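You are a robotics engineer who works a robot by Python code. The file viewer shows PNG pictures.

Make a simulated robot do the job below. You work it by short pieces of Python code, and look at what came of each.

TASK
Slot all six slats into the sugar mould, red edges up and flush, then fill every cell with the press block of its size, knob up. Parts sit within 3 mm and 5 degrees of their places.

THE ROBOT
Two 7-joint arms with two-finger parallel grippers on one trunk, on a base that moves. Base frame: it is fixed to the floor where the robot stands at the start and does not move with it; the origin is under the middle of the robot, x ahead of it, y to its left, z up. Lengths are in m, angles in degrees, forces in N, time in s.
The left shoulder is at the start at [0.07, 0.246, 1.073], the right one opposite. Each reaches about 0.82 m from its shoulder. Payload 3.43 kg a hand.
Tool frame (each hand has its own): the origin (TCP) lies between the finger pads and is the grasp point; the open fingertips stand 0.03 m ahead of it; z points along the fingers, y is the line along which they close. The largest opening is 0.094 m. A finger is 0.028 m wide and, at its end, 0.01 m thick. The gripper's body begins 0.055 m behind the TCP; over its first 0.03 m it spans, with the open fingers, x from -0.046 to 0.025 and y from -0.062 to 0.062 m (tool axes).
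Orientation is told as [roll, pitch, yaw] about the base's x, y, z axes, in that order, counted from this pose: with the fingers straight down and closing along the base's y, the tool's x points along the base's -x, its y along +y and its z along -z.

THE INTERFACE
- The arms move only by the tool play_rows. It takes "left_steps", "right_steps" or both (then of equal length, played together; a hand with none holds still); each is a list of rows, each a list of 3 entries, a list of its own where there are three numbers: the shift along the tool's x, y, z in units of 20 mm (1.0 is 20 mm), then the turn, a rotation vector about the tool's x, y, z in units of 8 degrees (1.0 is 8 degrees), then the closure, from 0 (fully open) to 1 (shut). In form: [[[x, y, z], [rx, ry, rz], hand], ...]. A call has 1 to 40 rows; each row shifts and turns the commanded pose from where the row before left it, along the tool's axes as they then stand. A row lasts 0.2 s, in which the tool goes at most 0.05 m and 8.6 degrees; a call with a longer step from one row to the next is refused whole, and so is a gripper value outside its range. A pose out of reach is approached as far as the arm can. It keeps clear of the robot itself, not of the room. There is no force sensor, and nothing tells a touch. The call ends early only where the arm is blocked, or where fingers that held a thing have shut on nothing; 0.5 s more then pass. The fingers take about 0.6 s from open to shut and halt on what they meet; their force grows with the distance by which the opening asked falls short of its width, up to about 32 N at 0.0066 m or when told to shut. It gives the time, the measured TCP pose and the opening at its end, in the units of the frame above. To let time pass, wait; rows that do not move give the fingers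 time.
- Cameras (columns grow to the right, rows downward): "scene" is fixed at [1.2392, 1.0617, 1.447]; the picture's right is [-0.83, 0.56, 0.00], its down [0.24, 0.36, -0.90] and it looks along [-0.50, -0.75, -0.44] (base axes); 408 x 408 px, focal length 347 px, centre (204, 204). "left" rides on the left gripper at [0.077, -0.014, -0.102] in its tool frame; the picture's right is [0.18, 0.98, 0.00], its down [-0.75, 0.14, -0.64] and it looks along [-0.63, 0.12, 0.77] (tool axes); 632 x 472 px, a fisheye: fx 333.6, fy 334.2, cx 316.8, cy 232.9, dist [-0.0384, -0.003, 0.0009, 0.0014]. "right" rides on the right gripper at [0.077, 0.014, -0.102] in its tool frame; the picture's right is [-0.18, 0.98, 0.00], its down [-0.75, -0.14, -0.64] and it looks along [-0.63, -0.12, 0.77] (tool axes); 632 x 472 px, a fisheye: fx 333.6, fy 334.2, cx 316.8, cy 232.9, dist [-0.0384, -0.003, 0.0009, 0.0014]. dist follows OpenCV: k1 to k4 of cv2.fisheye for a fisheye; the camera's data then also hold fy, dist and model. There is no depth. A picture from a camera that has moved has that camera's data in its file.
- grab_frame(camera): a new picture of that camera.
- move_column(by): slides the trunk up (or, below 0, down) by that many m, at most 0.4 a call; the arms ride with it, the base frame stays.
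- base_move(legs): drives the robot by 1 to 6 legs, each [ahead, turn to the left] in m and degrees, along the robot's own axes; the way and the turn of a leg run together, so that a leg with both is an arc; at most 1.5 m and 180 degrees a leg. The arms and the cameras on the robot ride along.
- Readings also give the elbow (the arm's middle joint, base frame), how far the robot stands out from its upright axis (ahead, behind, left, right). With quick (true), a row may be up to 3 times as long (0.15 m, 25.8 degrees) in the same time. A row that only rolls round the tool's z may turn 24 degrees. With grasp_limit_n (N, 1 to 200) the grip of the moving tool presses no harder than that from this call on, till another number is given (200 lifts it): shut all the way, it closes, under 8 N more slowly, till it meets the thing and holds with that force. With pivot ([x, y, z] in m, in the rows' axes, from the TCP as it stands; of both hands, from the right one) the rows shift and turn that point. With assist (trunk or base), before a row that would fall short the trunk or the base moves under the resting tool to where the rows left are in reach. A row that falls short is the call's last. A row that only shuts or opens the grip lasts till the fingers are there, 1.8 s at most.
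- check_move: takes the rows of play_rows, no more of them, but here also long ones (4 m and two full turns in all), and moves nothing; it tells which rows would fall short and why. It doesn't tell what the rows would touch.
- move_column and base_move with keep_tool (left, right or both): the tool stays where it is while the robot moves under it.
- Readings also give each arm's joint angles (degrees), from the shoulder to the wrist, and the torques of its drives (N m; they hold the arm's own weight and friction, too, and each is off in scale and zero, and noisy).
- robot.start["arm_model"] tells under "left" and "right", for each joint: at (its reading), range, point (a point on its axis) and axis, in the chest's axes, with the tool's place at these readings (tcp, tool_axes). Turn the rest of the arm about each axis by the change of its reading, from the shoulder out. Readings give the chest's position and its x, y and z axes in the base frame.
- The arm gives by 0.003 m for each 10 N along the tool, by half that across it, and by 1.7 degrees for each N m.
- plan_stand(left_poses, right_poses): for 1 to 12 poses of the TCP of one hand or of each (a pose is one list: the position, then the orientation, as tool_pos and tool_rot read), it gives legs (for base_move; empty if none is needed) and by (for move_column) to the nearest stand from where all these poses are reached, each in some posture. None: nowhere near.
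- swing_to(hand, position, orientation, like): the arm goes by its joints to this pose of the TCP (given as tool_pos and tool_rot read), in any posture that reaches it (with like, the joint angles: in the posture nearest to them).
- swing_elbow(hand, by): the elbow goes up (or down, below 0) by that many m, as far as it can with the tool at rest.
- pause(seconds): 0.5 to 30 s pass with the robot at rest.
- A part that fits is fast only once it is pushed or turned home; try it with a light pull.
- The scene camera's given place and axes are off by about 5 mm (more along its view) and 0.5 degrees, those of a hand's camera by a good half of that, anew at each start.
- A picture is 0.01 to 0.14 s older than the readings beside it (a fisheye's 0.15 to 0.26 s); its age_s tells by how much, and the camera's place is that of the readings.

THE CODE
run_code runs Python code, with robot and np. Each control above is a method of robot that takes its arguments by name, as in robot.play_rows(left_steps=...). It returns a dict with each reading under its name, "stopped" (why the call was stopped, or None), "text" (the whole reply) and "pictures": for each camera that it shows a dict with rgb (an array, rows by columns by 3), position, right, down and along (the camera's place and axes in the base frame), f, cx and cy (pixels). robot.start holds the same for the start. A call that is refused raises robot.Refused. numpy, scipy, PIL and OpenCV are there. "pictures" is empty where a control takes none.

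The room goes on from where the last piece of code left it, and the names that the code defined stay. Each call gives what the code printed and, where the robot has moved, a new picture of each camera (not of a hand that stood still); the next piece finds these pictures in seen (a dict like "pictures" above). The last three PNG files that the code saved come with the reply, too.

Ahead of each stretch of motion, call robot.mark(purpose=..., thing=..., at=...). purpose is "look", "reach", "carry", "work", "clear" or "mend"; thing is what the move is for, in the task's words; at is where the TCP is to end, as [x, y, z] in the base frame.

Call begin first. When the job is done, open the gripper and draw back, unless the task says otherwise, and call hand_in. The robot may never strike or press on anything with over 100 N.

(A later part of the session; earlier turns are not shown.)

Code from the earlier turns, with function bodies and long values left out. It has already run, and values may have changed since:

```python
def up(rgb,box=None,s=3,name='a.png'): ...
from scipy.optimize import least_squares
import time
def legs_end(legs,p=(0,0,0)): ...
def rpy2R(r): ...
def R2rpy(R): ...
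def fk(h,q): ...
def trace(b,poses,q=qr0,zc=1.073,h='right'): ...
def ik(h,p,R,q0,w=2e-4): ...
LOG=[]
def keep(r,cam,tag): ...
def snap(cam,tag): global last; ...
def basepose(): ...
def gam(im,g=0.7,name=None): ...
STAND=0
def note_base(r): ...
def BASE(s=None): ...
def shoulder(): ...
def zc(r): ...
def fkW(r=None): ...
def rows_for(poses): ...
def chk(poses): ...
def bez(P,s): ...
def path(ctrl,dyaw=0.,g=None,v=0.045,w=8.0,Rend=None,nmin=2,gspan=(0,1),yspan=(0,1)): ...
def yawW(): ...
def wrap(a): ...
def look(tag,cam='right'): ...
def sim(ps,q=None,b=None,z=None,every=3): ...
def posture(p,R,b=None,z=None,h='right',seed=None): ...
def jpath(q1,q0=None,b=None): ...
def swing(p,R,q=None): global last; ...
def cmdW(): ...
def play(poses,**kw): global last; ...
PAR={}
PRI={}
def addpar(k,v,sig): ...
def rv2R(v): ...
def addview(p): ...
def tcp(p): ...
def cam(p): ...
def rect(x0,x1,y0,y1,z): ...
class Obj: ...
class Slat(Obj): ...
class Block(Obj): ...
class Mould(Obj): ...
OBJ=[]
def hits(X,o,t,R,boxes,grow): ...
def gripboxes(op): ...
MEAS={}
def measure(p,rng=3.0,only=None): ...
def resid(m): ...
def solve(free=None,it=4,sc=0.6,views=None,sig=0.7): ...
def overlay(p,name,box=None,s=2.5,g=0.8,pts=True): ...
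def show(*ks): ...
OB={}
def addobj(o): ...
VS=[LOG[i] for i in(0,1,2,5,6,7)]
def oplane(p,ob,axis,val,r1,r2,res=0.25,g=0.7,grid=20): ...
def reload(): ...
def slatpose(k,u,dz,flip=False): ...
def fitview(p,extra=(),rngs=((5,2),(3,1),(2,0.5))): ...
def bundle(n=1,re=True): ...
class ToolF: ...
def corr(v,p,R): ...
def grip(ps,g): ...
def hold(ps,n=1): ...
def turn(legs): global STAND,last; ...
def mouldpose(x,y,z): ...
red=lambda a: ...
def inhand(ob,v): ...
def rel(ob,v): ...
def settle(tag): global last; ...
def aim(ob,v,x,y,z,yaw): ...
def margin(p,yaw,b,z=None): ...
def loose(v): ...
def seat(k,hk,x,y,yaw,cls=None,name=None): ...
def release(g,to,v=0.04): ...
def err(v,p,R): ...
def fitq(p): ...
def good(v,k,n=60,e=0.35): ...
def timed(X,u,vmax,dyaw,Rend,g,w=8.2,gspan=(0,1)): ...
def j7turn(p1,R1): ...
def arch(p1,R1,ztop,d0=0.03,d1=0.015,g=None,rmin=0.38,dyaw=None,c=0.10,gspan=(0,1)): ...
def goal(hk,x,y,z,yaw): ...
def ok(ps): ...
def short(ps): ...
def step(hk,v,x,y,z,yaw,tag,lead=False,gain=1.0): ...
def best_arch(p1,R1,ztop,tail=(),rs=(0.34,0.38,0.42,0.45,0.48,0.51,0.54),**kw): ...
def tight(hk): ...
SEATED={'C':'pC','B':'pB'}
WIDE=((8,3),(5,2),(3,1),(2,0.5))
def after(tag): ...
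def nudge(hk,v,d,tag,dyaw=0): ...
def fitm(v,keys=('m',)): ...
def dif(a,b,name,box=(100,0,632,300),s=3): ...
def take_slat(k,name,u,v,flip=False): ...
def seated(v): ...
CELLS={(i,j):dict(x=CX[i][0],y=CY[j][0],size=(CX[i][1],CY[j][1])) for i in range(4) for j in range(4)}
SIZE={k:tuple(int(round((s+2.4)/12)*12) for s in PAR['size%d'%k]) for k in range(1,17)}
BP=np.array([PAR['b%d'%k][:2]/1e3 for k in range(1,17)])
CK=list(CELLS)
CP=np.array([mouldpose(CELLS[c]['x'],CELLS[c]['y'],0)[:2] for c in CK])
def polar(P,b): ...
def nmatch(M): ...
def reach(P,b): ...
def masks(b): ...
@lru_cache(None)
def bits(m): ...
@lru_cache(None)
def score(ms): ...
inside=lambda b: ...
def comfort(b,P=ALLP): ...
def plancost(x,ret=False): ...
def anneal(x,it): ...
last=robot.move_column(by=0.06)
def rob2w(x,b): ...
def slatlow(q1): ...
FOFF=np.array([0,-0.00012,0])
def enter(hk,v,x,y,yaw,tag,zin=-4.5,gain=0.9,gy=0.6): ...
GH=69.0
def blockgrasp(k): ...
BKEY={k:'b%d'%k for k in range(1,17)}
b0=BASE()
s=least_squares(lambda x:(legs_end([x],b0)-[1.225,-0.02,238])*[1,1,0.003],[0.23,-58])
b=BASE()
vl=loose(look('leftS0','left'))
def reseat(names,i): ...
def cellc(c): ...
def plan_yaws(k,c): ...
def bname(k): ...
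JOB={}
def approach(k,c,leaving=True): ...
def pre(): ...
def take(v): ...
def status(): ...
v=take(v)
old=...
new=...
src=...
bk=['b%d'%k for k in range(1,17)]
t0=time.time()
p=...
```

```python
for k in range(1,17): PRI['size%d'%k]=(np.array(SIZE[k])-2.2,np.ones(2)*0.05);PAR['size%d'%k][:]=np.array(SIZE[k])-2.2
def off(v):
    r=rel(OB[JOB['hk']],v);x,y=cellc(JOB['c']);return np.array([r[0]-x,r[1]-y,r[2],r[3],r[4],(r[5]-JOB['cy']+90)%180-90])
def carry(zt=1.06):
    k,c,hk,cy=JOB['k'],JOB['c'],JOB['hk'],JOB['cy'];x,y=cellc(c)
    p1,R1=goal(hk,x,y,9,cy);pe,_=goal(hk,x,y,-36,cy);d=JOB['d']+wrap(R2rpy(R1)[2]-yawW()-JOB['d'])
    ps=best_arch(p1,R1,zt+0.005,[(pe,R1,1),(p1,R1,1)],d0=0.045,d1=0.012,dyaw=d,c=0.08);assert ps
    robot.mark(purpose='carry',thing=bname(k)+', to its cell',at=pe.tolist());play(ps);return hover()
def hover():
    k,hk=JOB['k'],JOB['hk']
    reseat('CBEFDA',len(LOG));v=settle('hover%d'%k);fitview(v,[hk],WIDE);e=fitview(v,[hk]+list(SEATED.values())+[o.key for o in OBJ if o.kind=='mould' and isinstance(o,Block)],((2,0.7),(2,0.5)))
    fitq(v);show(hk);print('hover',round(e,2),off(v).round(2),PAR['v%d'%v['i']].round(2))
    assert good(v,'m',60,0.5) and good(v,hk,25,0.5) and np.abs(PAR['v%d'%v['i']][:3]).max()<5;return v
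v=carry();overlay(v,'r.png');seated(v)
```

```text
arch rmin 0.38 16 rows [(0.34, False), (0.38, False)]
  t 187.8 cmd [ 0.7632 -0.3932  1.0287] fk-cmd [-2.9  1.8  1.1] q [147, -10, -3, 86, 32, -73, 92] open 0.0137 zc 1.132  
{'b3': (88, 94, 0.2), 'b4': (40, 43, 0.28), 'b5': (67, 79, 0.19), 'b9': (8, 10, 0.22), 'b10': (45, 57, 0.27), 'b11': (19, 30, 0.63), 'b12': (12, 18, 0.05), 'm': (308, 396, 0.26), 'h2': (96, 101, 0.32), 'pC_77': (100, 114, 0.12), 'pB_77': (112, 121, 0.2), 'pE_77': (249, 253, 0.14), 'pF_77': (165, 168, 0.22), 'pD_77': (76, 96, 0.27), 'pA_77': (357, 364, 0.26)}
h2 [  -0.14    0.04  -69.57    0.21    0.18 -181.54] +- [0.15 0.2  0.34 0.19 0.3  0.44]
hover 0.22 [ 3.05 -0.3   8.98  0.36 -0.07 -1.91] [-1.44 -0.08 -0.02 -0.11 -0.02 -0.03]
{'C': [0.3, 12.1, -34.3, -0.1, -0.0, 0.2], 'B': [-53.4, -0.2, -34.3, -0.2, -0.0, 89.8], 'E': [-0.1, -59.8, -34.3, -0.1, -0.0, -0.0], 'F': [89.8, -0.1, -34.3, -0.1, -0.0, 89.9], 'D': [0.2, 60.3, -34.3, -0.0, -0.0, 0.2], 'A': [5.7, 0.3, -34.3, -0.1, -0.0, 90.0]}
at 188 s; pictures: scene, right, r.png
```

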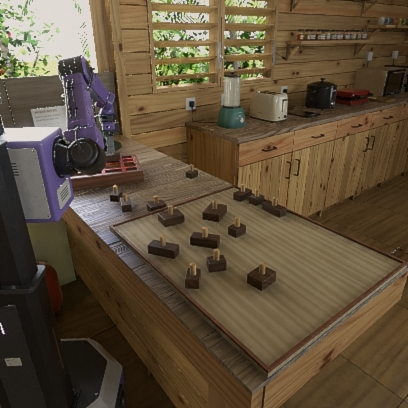

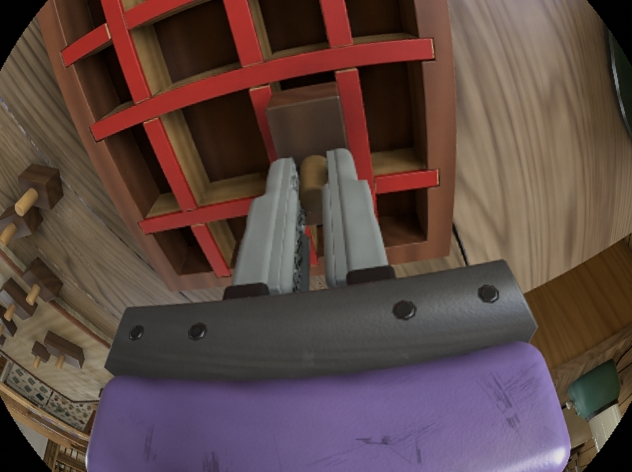

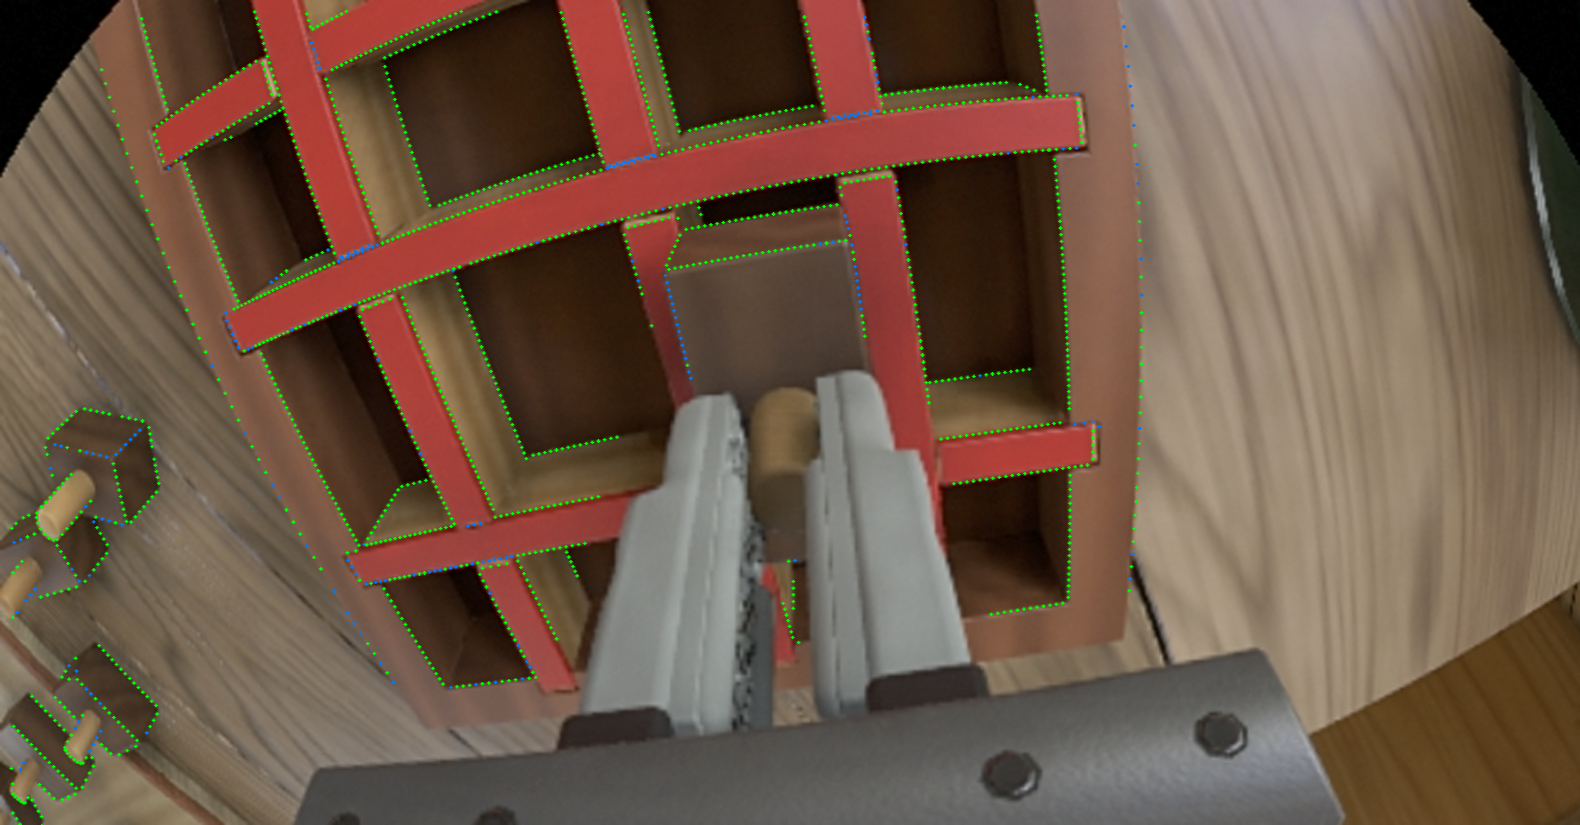

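```python
def reseat(names,i):
    for n in names:
        k=SEATED[n];o=OB[k];o.i1=i;k2='p%s_%d'%(n,i);m=PAR[k].copy();m[3:]=[-0.1,0,0]
        addpar(k2,m,[0.3,0.3,0.15,0.15,0.3,0.05]);addobj(o.__class__(o.name,k2,'mould',i));SEATED[n]=k2
for k in SEATED.values(): PRI[k][0][3]=-0.1
fitview(v,['h2']+list(SEATED.values()));print(off(v))
def put(v):
    k,c,hk,cy=JOB['k'],JOB['c'],JOB['hk'],JOB['cy'];x,y=cellc(c)
    v=step(hk,v,x,y,2.2,cy,'rim%d'%k,gain=0.9);o=off(v);print('   off',o.round(2))
    v=enter(hk,v,x,y,cy,'in%d'%k,gain=0.8);return finish(v)
def finish(v):
    k,c,hk,cy=JOB['k'],JOB['c'],JOB['hk'],JOB['cy'];x,y=cellc(c);o=off(v);print('   off',o.round(2));JOB['home']=False
    if o[2]<-2.5 and np.abs(o[3:5]).max()<1.0 and good(v,hk,20,0.6):
        v=step(hk,v,x,y,-36.0,cy,'home%d'%k,gain=0.6);o=off(v);print('   off',o.round(2));fitq(v)
        JOB['home']=bool(o[2]<-33.3 and np.abs(o[:2]).max()<2)
    print('HOME' if JOB['home'] else 'NOT HOME');return v
v=put(v);overlay(LOG[-2],'m.png');overlay(v,'r.png')
```

```text
[ 2.9342 -0.2631  8.9114  0.364  -0.0529 -1.8845]
  t 189.1 cmd [ 0.7659 -0.3938  1.022 ] fk-cmd [-2.3  2.4  0.3] q [147, -11, -3, 88, 31, -70, 90] open 0.0137 zc 1.132  
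>> rim2 0.22 [  48.07   36.      2.32   -0.2     0.14 -179.69]
   off [ 0.24 -0.35  2.32 -0.2   0.14  0.31]
  t 190.7 cmd [ 0.766  -0.3941  1.0151] fk-cmd [-2.2  2.4  0.1] q [146, -11, -3, 88, 31, -69, 90] open 0.0137 zc 1.132  
>> in2 0.22 [  48.08   36.6    -4.15   -0.24    0.2  -179.56]
   off [ 0.25  0.25 -4.15 -0.24  0.2   0.44]
  t 192.4 cmd [ 0.7658 -0.3942  0.9833] fk-cmd [-1.8  1.9  1.4] q [143, -11, -3, 89, 30, -64, 88] open 0.0137 zc 1.132  
>> home2 0.23 [ 47.46  36.16 -34.2   -0.24   0.17 179.96]
   off [ -0.36  -0.19 -34.2   -0.24   0.17  -0.04]
{'b3': (59, 61, 0.29), 'b4': (15, 15, 0.2), 'b5': (72, 81, 0.21), 'b9': (12, 16, 0.13), 'b10': (18, 18, 0.19), 'b11': (19, 33, 0.93), 'm': (258, 344, 0.28), 'h2': (21, 35, 0.46), 'pC_77': (137, 137, 0.17), 'pB_77': (149, 159, 0.19), 'pE_77': (254, 261, 0.14), 'pF_77': (179, 186, 0.21), 'pD_77': (98, 125, 0.38), 'pA_77': (406, 417, 0.27)}
HOME
at 193 s; pictures: scene, right, m.png, r.png
```

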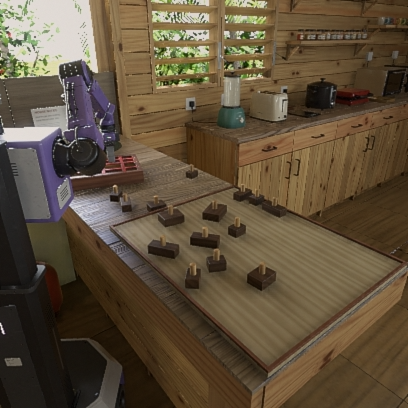

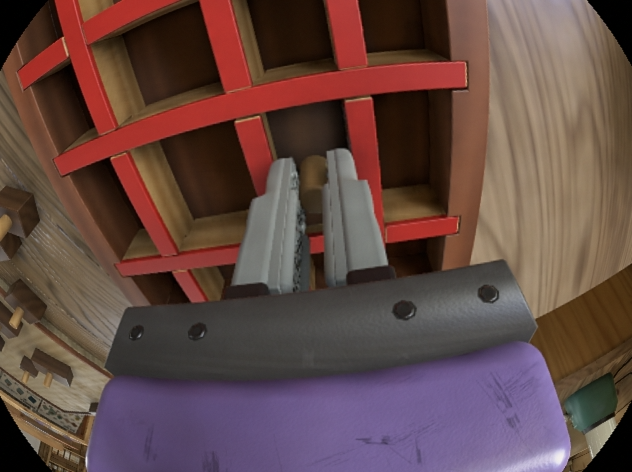

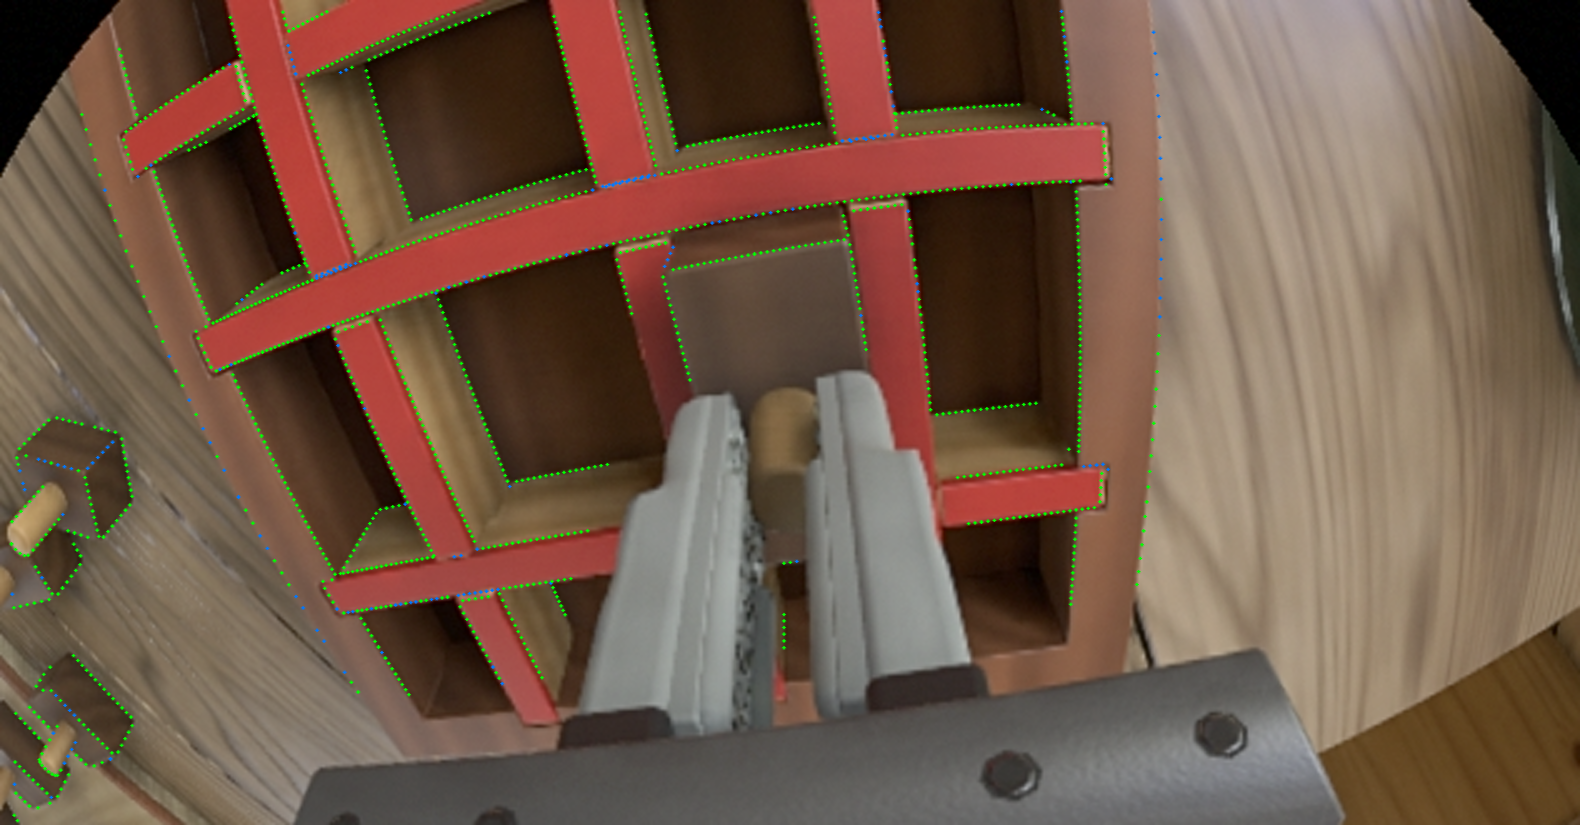

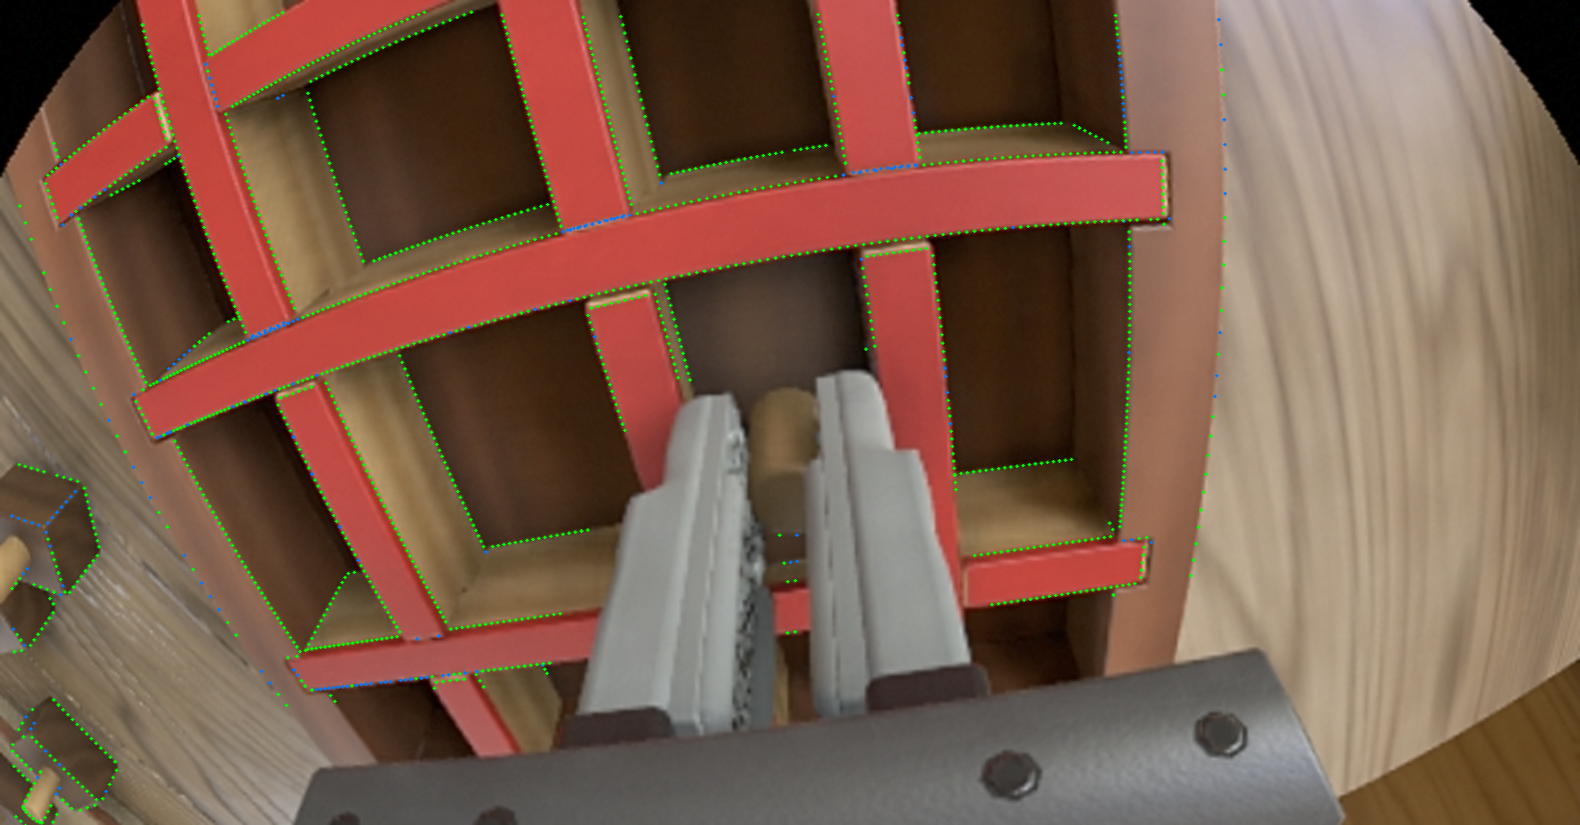

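```python
PLACED={}
def letgo():
    k,c=JOB['k'],JOB['c'];assert JOB['home'];x,y=cellc(c)
    robot.mark(purpose='clear',thing=bname(k),at=cmdW()[0].tolist())
    seat(str(k),JOB['hk'],x,y,JOB['cy'],Block);PRI['p%d'%k][1][:]=[0.8,0.8,1,1.5,0.3,0.3];PLACED[k]=(c,JOB['cy']);play(grip([],0.66));JOB['home']=False
def fitq(p,all=False):
    print('   ',{k[1]:(len(m['ei']),round(float(np.median(np.abs(resid(m)))),2)) for k,m in MEAS.items() if k[0]==p['i'] and (all or k[1] in('m',JOB.get('hk'),BKEY[JOB['k']]))})
def cycle(k,c,first=False):
    global v
    if not first: letgo()
    v=approach(k,c,not first);v=take(v);v=carry();overlay(v,'m.png');v=put(v)
cycle(6,(2,3))
```

```text
t 193.5 cmd [ 0.7658 -0.3942  0.9833] fk-cmd [-1.6  1.7 -0.8] q [143, -11, -3, 88, 30, -65, 88] open 0.0315 zc 1.132  
block 6 cell (2, 3) turn 27 then -28, j7 -15 90
arch rmin 0.38 18 rows [(0.34, False), (0.38, False)]
  t 197.7 cmd [0.4636 0.1631 1.0107] fk-cmd [-0.   3.2  0.1] q [155, 37, -70, 74, 34, -75, -11] open 0.0315 zc 1.132  
pre 0.31 [-0.01 -0.02  0.01] [ 0.33 -0.3   1.08  0.   -0.   -0.  ]
    {'b6': (148, 0.34)}
target in tool [-1.07  2.48 34.89] [-0.11 -0.11 -0.38]
  t 199.2 cmd [0.4631 0.1604 0.9758] fk-cmd [-0.6  2.9  1.4] q [152, 40, -67, 75, 33, -70, -13] open 0.0315 zc 1.132  
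  t 199.8 cmd [0.4631 0.1604 0.9758] fk-cmd [-1.   2.5  1.1] q [152, 40, -67, 75, 33, -70, -13] open 0.0136 zc 1.132  
    {'b6': (86, 0.41)}
in hand [ -0.52  -0.29 -70.26   0.13  -0.15 179.84]
arch rmin 0.38 20 rows [(0.34, False), (0.38, False)]
  t 204.4 cmd [ 0.7494 -0.4389  1.0291] fk-cmd [-1.3  4.   0.3] q [138, -11, -5, 72, 36, -79, 96] open 0.0136 zc 1.132  
    {'m': (254, 0.22), 'h6': (101, 0.22)}
h6 [ -0.83   0.09 -69.97   0.08  -0.17 179.38] +- [0.15 0.19 0.31 0.19 0.3  0.39]
hover 0.17 [ 2.36 -2.24  9.25  0.19 -0.02 -0.7 ] [-0.51 -0.75 -0.36 -0.01  0.01 -0.02]
  t 205.7 cmd [ 0.751  -0.4412  1.0221] fk-cmd [-1.8  3.3  0.6] q [137, -12, -5, 72, 35, -79, 95] open 0.0136 zc 1.132  
>> rim6 0.2 [ 47.79  84.73   3.2    0.1    0.08 179.99]
   off [ 0.03  0.56  3.2   0.1   0.08 -0.01]
  t 207.3 cmd [ 0.7511 -0.4408  1.0144] fk-cmd [-2.5  2.8  0.2] q [136, -12, -5, 72, 35, -77, 95] open 0.0136 zc 1.132  
>> in6 0.2 [  48.17   84.68   -4.77    0.13    0.11 -179.94]
   off [ 0.41  0.51 -4.77  0.13  0.11  0.06]
  t 209.0 cmd [ 0.7513 -0.4404  0.9831] fk-cmd [-2.6  2.6  0.9] q [134, -12, -5, 74, 34, -72, 92] open 0.0136 zc 1.132  
>> home6 0.22 [  47.63   84.64  -34.56   -0.26   -0.07 -179.98]
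   off [ -0.13   0.48 -34.56  -0.26  -0.07   0.02]
    {'m': (166, 0.2), 'h6': (20, 0.24)}
HOME
at 210 s; pictures: scene, right, m.png
```

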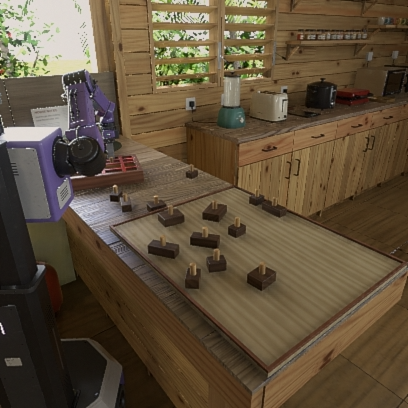

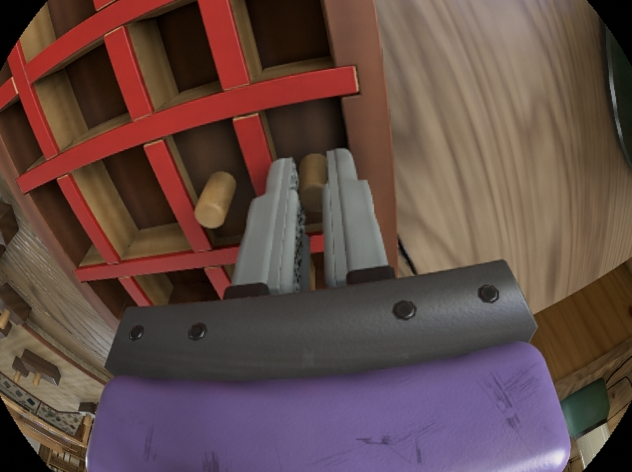

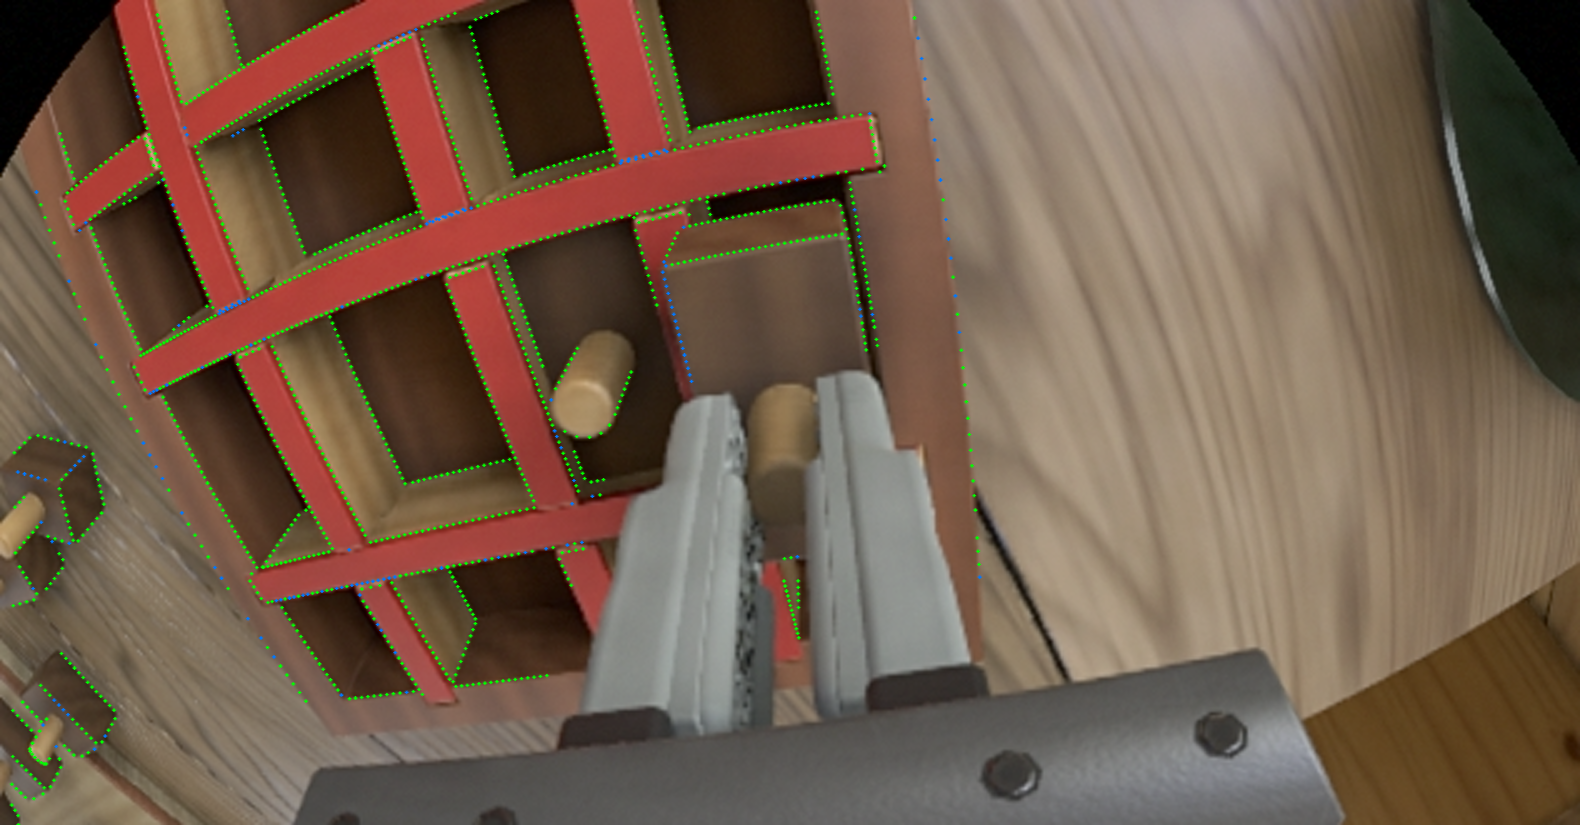

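```python
BIAS={STAND:[np.array([2.9,-0.3]),np.array([2.4,-2.2])]}
def carry(zt=1.06):
    k,c,hk,cy=JOB['k'],JOB['c'],JOB['hk'],JOB['cy'];x,y=cellc(c);bi=np.mean(BIAS[STAND][-3:],0) if STAND in BIAS else np.zeros(2)
    p1,R1=goal(hk,x-bi[0],y-bi[1],9,cy);pe,_=goal(hk,x,y,-36,cy);d=JOB['d']+wrap(R2rpy(R1)[2]-yawW()-JOB['d'])
    ps=best_arch(p1,R1,zt+0.005,[(pe,R1,1),(p1,R1,1)],d0=0.045,d1=0.012,dyaw=d,c=0.08);assert ps
    robot.mark(purpose='carry',thing=bname(k)+', to its cell',at=pe.tolist());play(ps);v=hover();BIAS.setdefault(STAND,[]).append(off(v)[:2]+bi);return v
cycle(1,(1,2))
```

```text
t 210.2 cmd [ 0.7513 -0.4404  0.9831] fk-cmd [-1.2  2.3 -0.7] q [134, -12, -5, 74, 34, -72, 92] open 0.0315 zc 1.132  
block 1 cell (1, 2) turn 35 then -36, j7 14 100
arch rmin 0.38 13 rows [(0.34, False), (0.38, False)]
  t 213.5 cmd [ 0.4901 -0.156   0.9987] fk-cmd [-1.7  3.4 -0.2] q [146, 30, -23, 75, 10, -73, 28] open 0.0315 zc 1.132  
pre 0.26 [-0.02 -0.02  0.07] [-0.48  0.05  0.2   0.    0.   -0.  ]
    {'b1': (117, 0.42)}
target in tool [ 0.18  2.75 34.7 ] [-0.   -0.17 -0.29]
  t 215.1 cmd [ 0.4913 -0.1586  0.964 ] fk-cmd [-1.7  2.6  1. ] q [142, 30, -22, 76, 9, -68, 26] open 0.0315 zc 1.132  
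  t 215.6 cmd [ 0.4913 -0.1586  0.964 ] fk-cmd [-1.7  2.6  1. ] q [142, 30, -22, 76, 9, -68, 26] open 0.0134 zc 1.132  
    {'b1': (75, 0.25)}
in hand [   0.22    0.14  -70.23   -0.06   -0.24 -179.75]
arch rmin 0.38 15 rows [(0.34, False), (0.38, False)]
  t 219.1 cmd [ 0.8346 -0.4141  1.0291] fk-cmd [-3.4  2.2 -0.3] q [150, -10, 8, 89, 25, -70, 104] open 0.0134 zc 1.132  
    {'m': (307, 0.2), 'h1': (79, 0.21)}
h1 [   0.01   -0.19  -70.02   -0.05   -0.27 -179.96] +- [0.16 0.18 0.36 0.19 0.31 0.5 ]
hover 0.18 [ 0.58  1.02  8.7   0.07 -0.2  -0.21] [-0.6  -0.7   0.19 -0.08  0.01 -0.04]
  t 220.4 cmd [ 0.8356 -0.4134  1.0226] fk-cmd [-2.6  2.4  0.2] q [149, -11, 8, 90, 25, -69, 103] open 0.0134 zc 1.132  
>> rim1 0.19 [-24.96  35.99   3.36   0.08  -0.22 179.68]
   off [-0.83 -0.08  3.36  0.08 -0.22 -0.32]
  t 221.9 cmd [ 0.8349 -0.4132  1.0147] fk-cmd [-2.2  1.6  1. ] q [149, -11, 8, 90, 25, -68, 103] open 0.0134 zc 1.132  
>> in1 0.2 [-24.93  36.45  -3.94   0.08  -0.28 179.5 ]
   off [-0.79  0.37 -3.94  0.08 -0.28 -0.5 ]
  t 223.9 cmd [ 0.8349 -0.4129  0.9827] fk-cmd [-1.8  1.3  1.6] q [146, -12, 8, 91, 23, -62, 100] open 0.0134 zc 1.132  
>> home1 0.21 [ -24.68   35.83  -34.78   -0.19    0.25 -179.93]
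   off [ -0.55  -0.25 -34.78  -0.19   0.25   0.07]
    {'m': (272, 0.27), 'h1': (10, 0.25)}
HOME
at 224 s; pictures: scene, right, m.png
```

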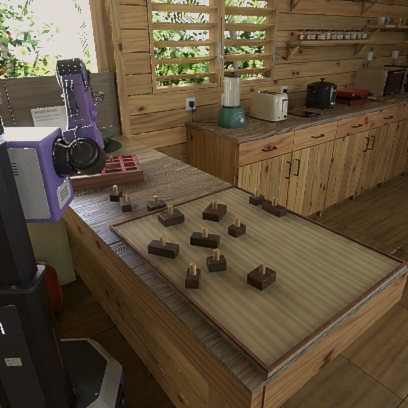

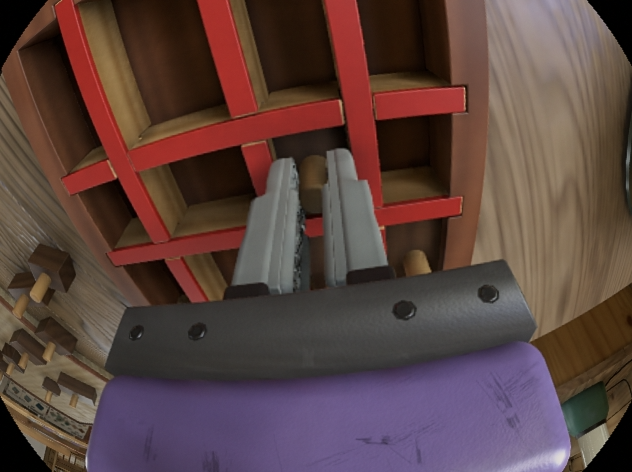

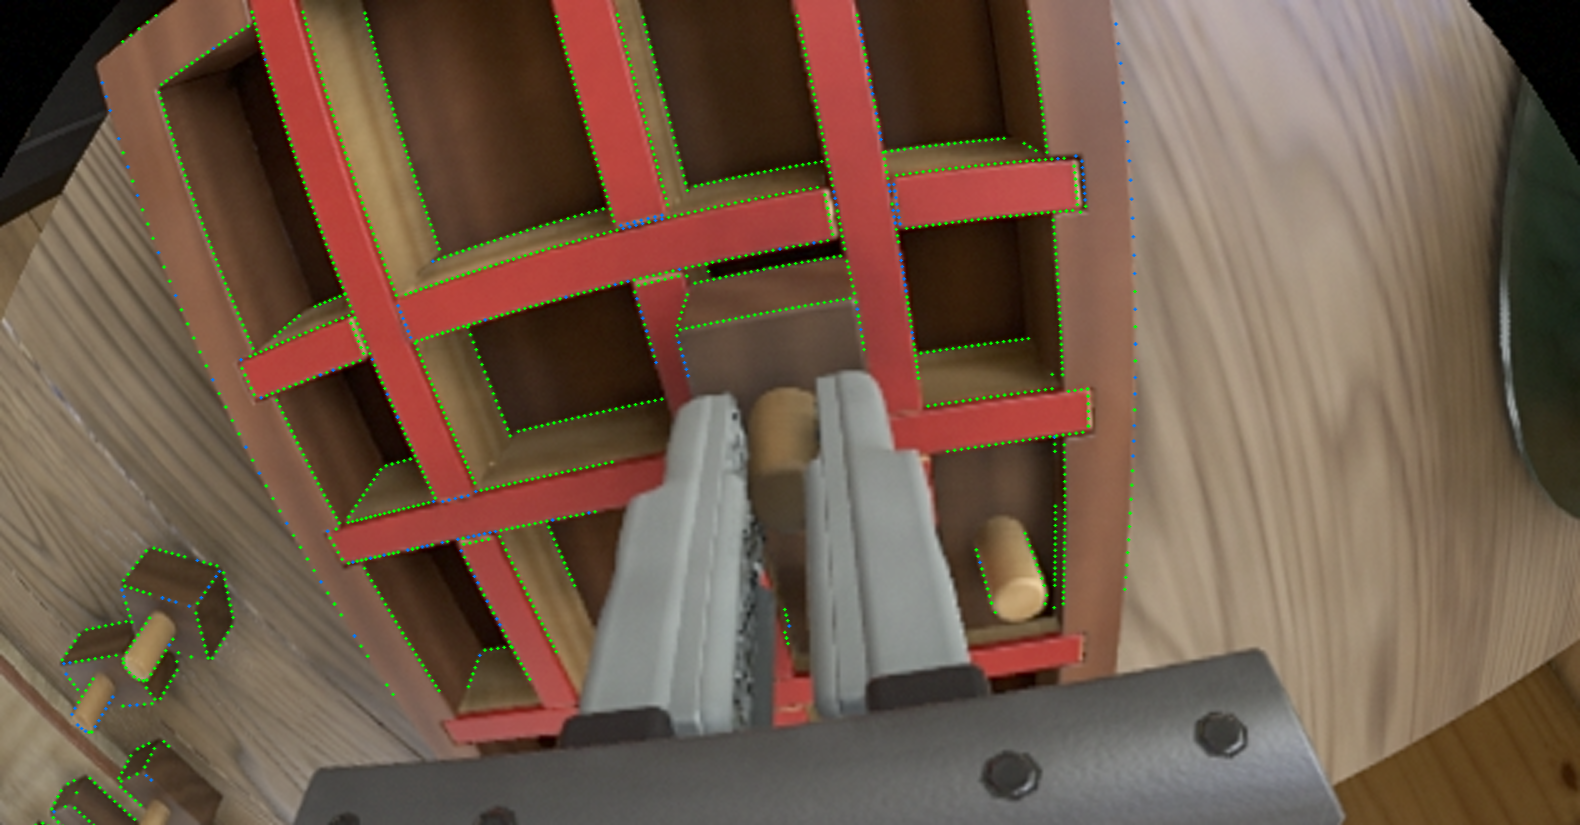

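```python
import inspect
print(JOB, BASE(), cmdW()[0], PLACED)
```

```text
{'k': 1, 'c': (1, 2), 'off': 180, 'cy': -180, 'd': np.float64(-36.16710909709795), 'hk': 'h1', 'home': True} [  1.2257  -0.0238 238.6143] [ 0.8349 -0.4129  0.9827] {2: ((2, 2), -180), 6: ((2, 3), -180)}
at 224 s; pictures: none, as the robot has not moved
```

```python
cycle(7,(1,3))
```

```text
t 224.9 cmd [ 0.8349 -0.4129  0.9827] fk-cmd [-1.5  1.5 -0.5] q [146, -12, 8, 91, 23, -62, 100] open 0.0323 zc 1.132  
block 7 cell (1, 3) turn 24 then -24, j7 -15 101
arch rmin 0.38 20 rows [(0.34, False), (0.38, False)]
  t 229.6 cmd [0.4491 0.2251 1.0107] fk-cmd [ 0.4  3.6 -0. ] q [155, 46, -76, 62, 39, -82, -11] open 0.0323 zc 1.132  
pre 0.39 [ 0.06 -0.05  0.63] [ 0.71 -0.39  0.24 -0.01 -0.   -0.03]
    {'b7': (110, 0.47)}
Traceback (most recent call last):
  File "code85", line 1, in <module>
    cycle(7,(1,3))
    ~~~~~^^^^^^^^^
  File "code82", line 12, in cycle
    v=approach(k,c,not first);v=take(v);v=carry();overlay(v,'m.png');v=put(v)
  File "code78", line 27, in approach
    robot.mark(purpose='reach',thing=bname(k),at=gp.tolist());play(ps);return pre()
                                                                              ~~~^^
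  File "code78", line 30, in pre
    assert good(v,bk,60,0.45) and np.abs(PAR['v%d'%v['i']][:3]).max()<5,'block not where expected';return v
           ^^^^^^^^^^^^^^^^^^^^^^^^^^^^^^^^^^^^^^^^^^^^^^^^^^^^^^^^^^^^
AssertionError: block not where expected
at 230 s; pictures: scene, right
```

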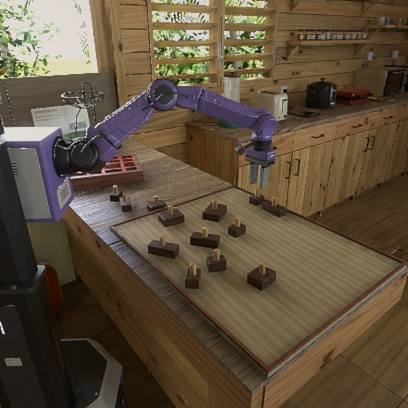

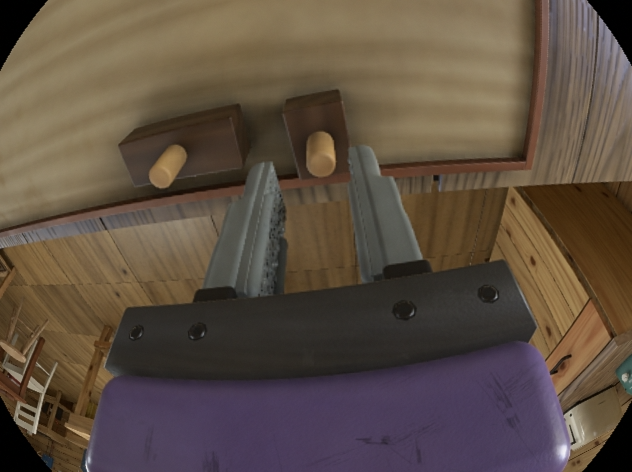

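```python
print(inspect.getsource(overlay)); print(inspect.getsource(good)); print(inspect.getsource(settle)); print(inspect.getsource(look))
v=LOG[-1] if isinstance(LOG[-1],dict) else None
print(v.keys(), v['i'])
overlay(v,'r.png')
```

```text
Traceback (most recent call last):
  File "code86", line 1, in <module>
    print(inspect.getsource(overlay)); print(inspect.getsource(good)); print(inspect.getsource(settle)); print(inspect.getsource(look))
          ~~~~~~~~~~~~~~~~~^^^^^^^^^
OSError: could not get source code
at 230 s; pictures: none, as the robot has not moved
```

```python
v=LOG[-1]
print(type(v), v.keys(), v['i'])
overlay(v,'r.png')
```

```text
<class 'dict'> dict_keys(['position', 'right', 'down', 'along', 'f', 'cx', 'cy', 'fy', 'dist', 'model', 'age_s', 'rgb', 'tag', 'cam', 'tp', 'tR', 'open', 'q', 'base', 'chest', 'stand', 'zc', 'cmd', 'tq', 'i', 't0', 'R0']) 93
at 230 s; pictures: r.png
```

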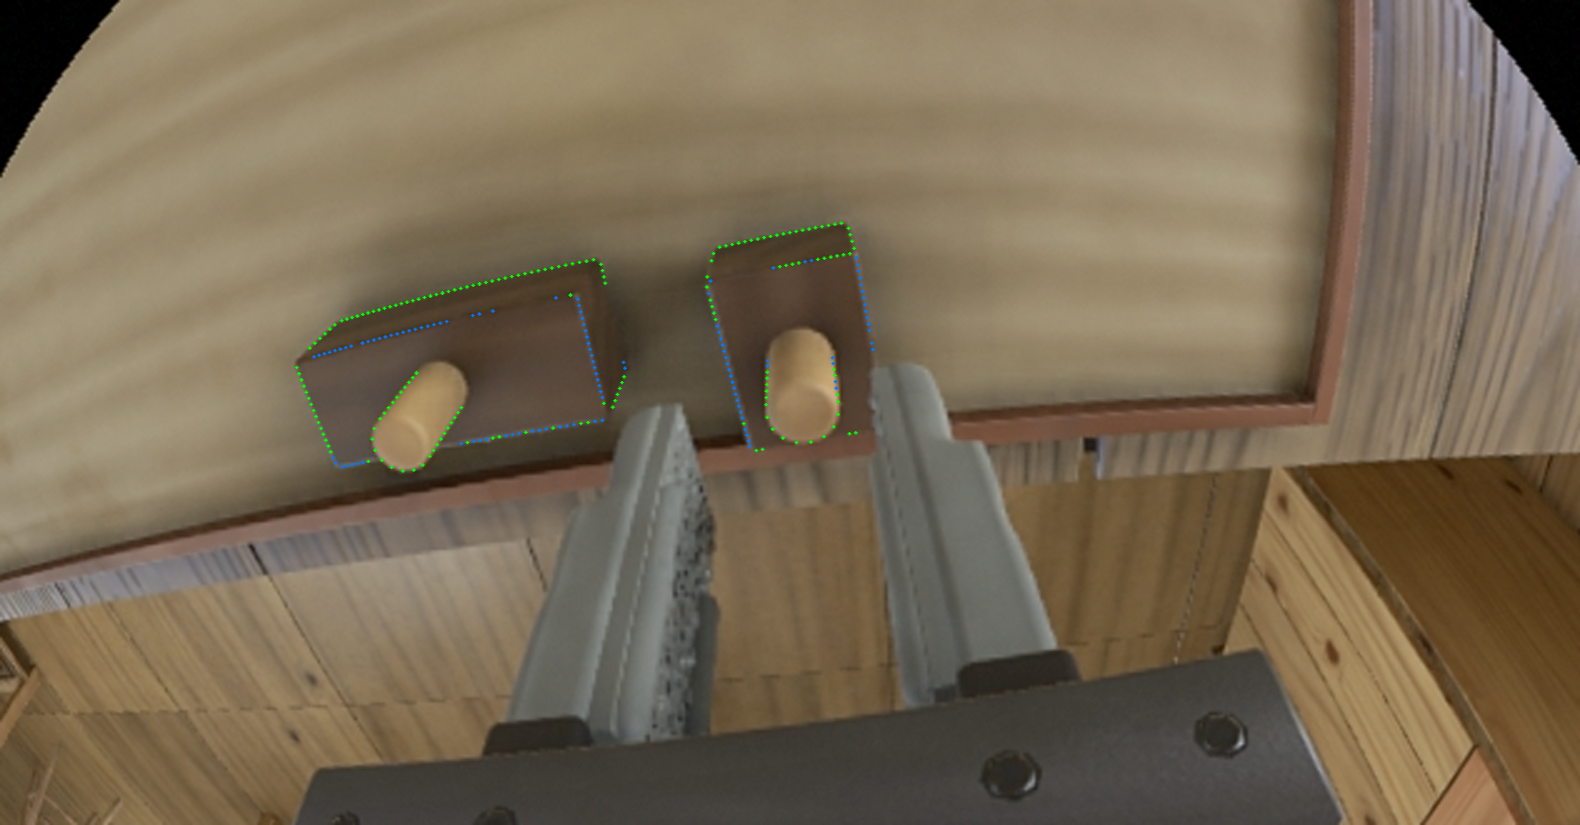

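```python
def pre():
    global v
    k=JOB['k'];bk=BKEY[k];v=settle('pre%d'%k);x0=PAR[bk].copy();fitview(v,(),WIDE);e=fitview(v,[bk],((3,1),(2,0.5)));print('pre',round(e,2),(PAR[bk]-x0).round(2),PAR['v%d'%v['i']].round(2));fitq(v)
    assert good(v,bk,60,0.58) and np.abs(PAR['v%d'%v['i']][:3]).max()<5,'block not where expected';return v
v=take(v);v=carry();overlay(v,'m.png');v=put(v)
```

```text
target in tool [-1.97  2.5  34.58] [ 0.19 -0.13 -0.8 ]
  t 231.1 cmd [0.4476 0.2221 0.9761] fk-cmd [ 0.5  3.3 -0.9] q [152, 48, -73, 64, 38, -76, -14] open 0.0323 zc 1.132  
  t 231.7 cmd [0.4476 0.2221 0.9761] fk-cmd [-0.1  3.3 -0.3] q [152, 48, -73, 64, 38, -76, -14] open 0.0132 zc 1.132  
    {'b7': (57, 0.23)}
in hand [  -1.06   -0.    -69.03    0.05    0.26 -179.74]
arch rmin 0.38 22 rows [(0.34, False), (0.38, False)]
  t 236.6 cmd [ 0.8211 -0.4601  1.0279] fk-cmd [-1.2  3.   0.5] q [141, -12, 7, 74, 27, -77, 108] open 0.0132 zc 1.132  
    {'m': (255, 0.25), 'h7': (55, 0.38)}
h7 [  -3.17    0.03  -69.2     0.05    0.2  -180.24] +- [0.18 0.19 0.38 0.19 0.39 0.61]
hover 0.18 [-3.34  0.15  9.12  0.21 -0.06 -0.72] [-0.99 -0.36  0.38 -0.05  0.03  0.09]
  t 237.9 cmd [ 0.8184 -0.459   1.021 ] fk-cmd [-1.9  1.9  0.6] q [140, -12, 6, 74, 27, -76, 107] open 0.0132 zc 1.132  
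>> rim7 0.18 [-25.03  84.55   2.16   0.18  -0.05 179.72]
   off [-0.79  0.37  2.16  0.18 -0.05 -0.28]
  t 239.6 cmd [ 0.8179 -0.4585  1.0143] fk-cmd [-1.2  1.7  0.7] q [140, -12, 6, 75, 26, -75, 106] open 0.0132 zc 1.132  
>> in7 0.2 [-25.32  84.8   -4.6   -0.16  -0.2  179.91]
   off [-1.09  0.62 -4.6  -0.16 -0.2  -0.09]
NOT HOME
at 240 s; pictures: scene, right, m.png
```

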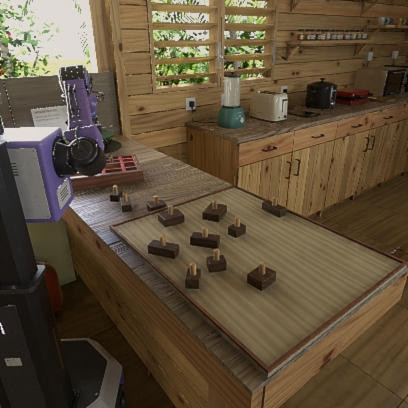

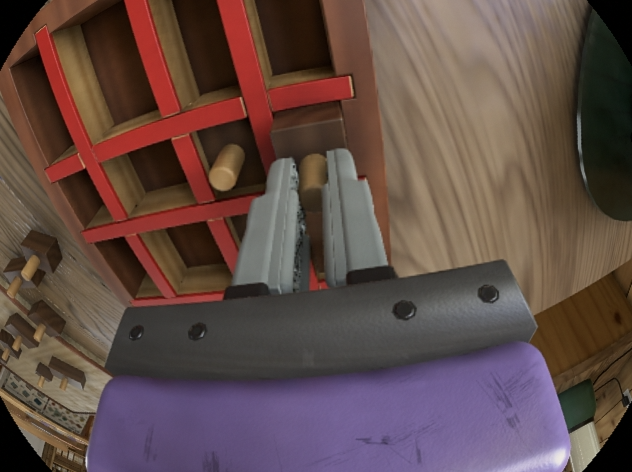

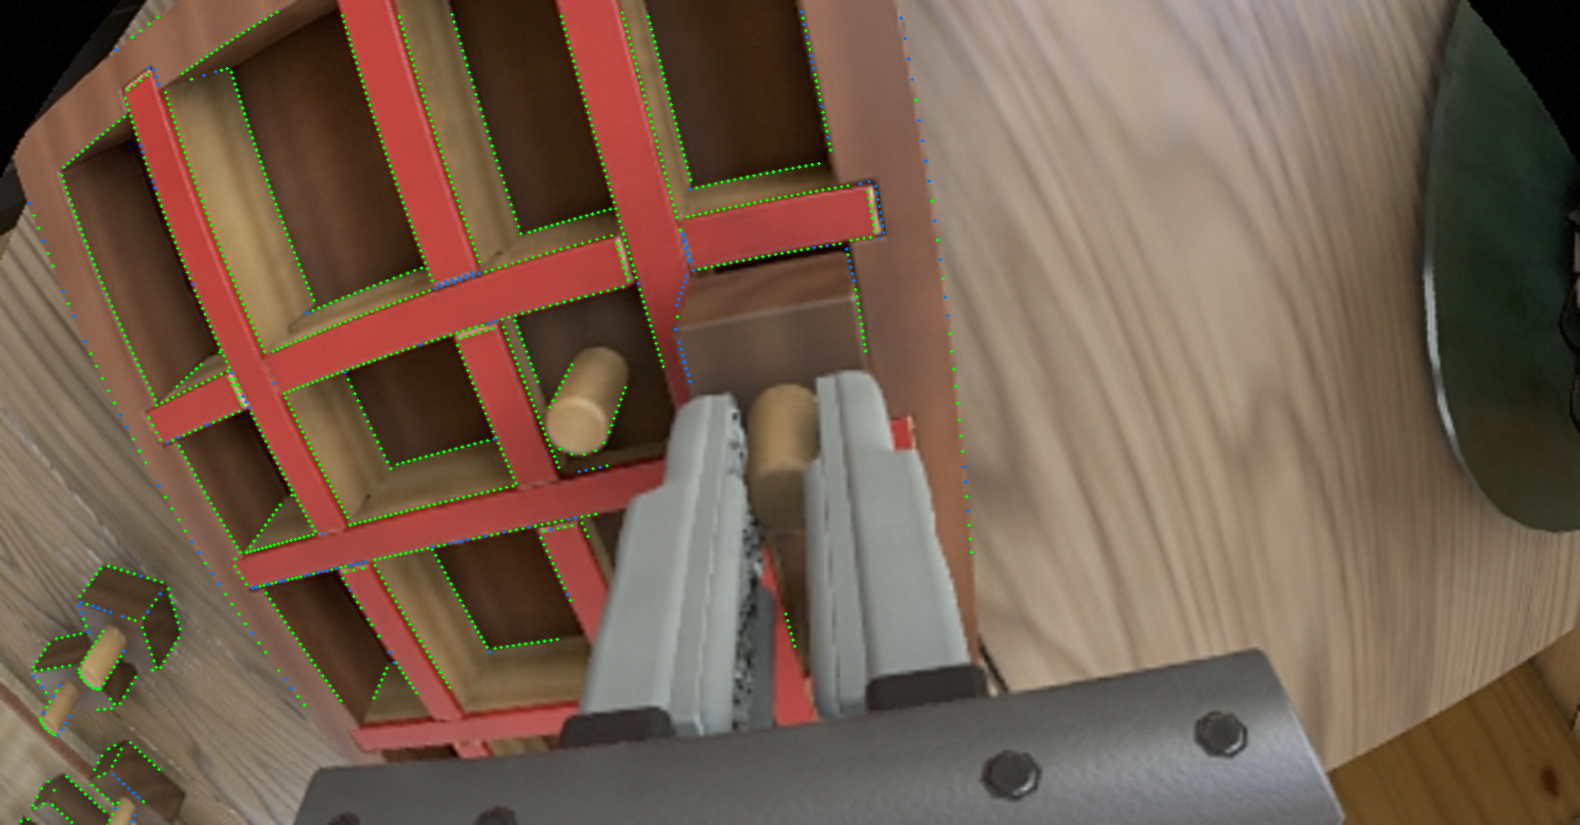

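```python
from PIL import Image
fitq(v);show('h7')
ims=[]
for w in LOG[-4:]:
    print(w['tag'],w['i'],np.round(w['tq'],2))
    a=w['rgb'][70:230,230:400].astype(float)/255
    ims.append(np.array(Image.fromarray((a**0.6*255).astype(np.uint8)).resize((170*5,160*5),Image.BICUBIC)))
Image.fromarray(np.vstack([np.hstack(ims[:2]),np.hstack(ims[2:])])).save('z.png')
overlay(v,'r.png')
```

```text
{'m': (238, 0.31), 'h7': (27, 0.98)}
h7 [  -3.42   -0.03  -68.95    0.11    0.29 -180.47] +- [0.15 0.16 0.34 0.19 0.38 0.49]
grip7 94 [  5.64 -13.51  -1.94  -4.99  -0.07   0.     0.03]
hover7 95 [20.88  2.47 -0.4  -5.24  0.02 -0.03  0.04]
rim7 96 [21.8   2.5  -0.45 -5.38  0.01 -0.03  0.03]
in7 97 [20.96  2.84 -1.42 -5.36 -0.36 -0.24  0.06]
at 240 s; pictures: z.png, r.png
```

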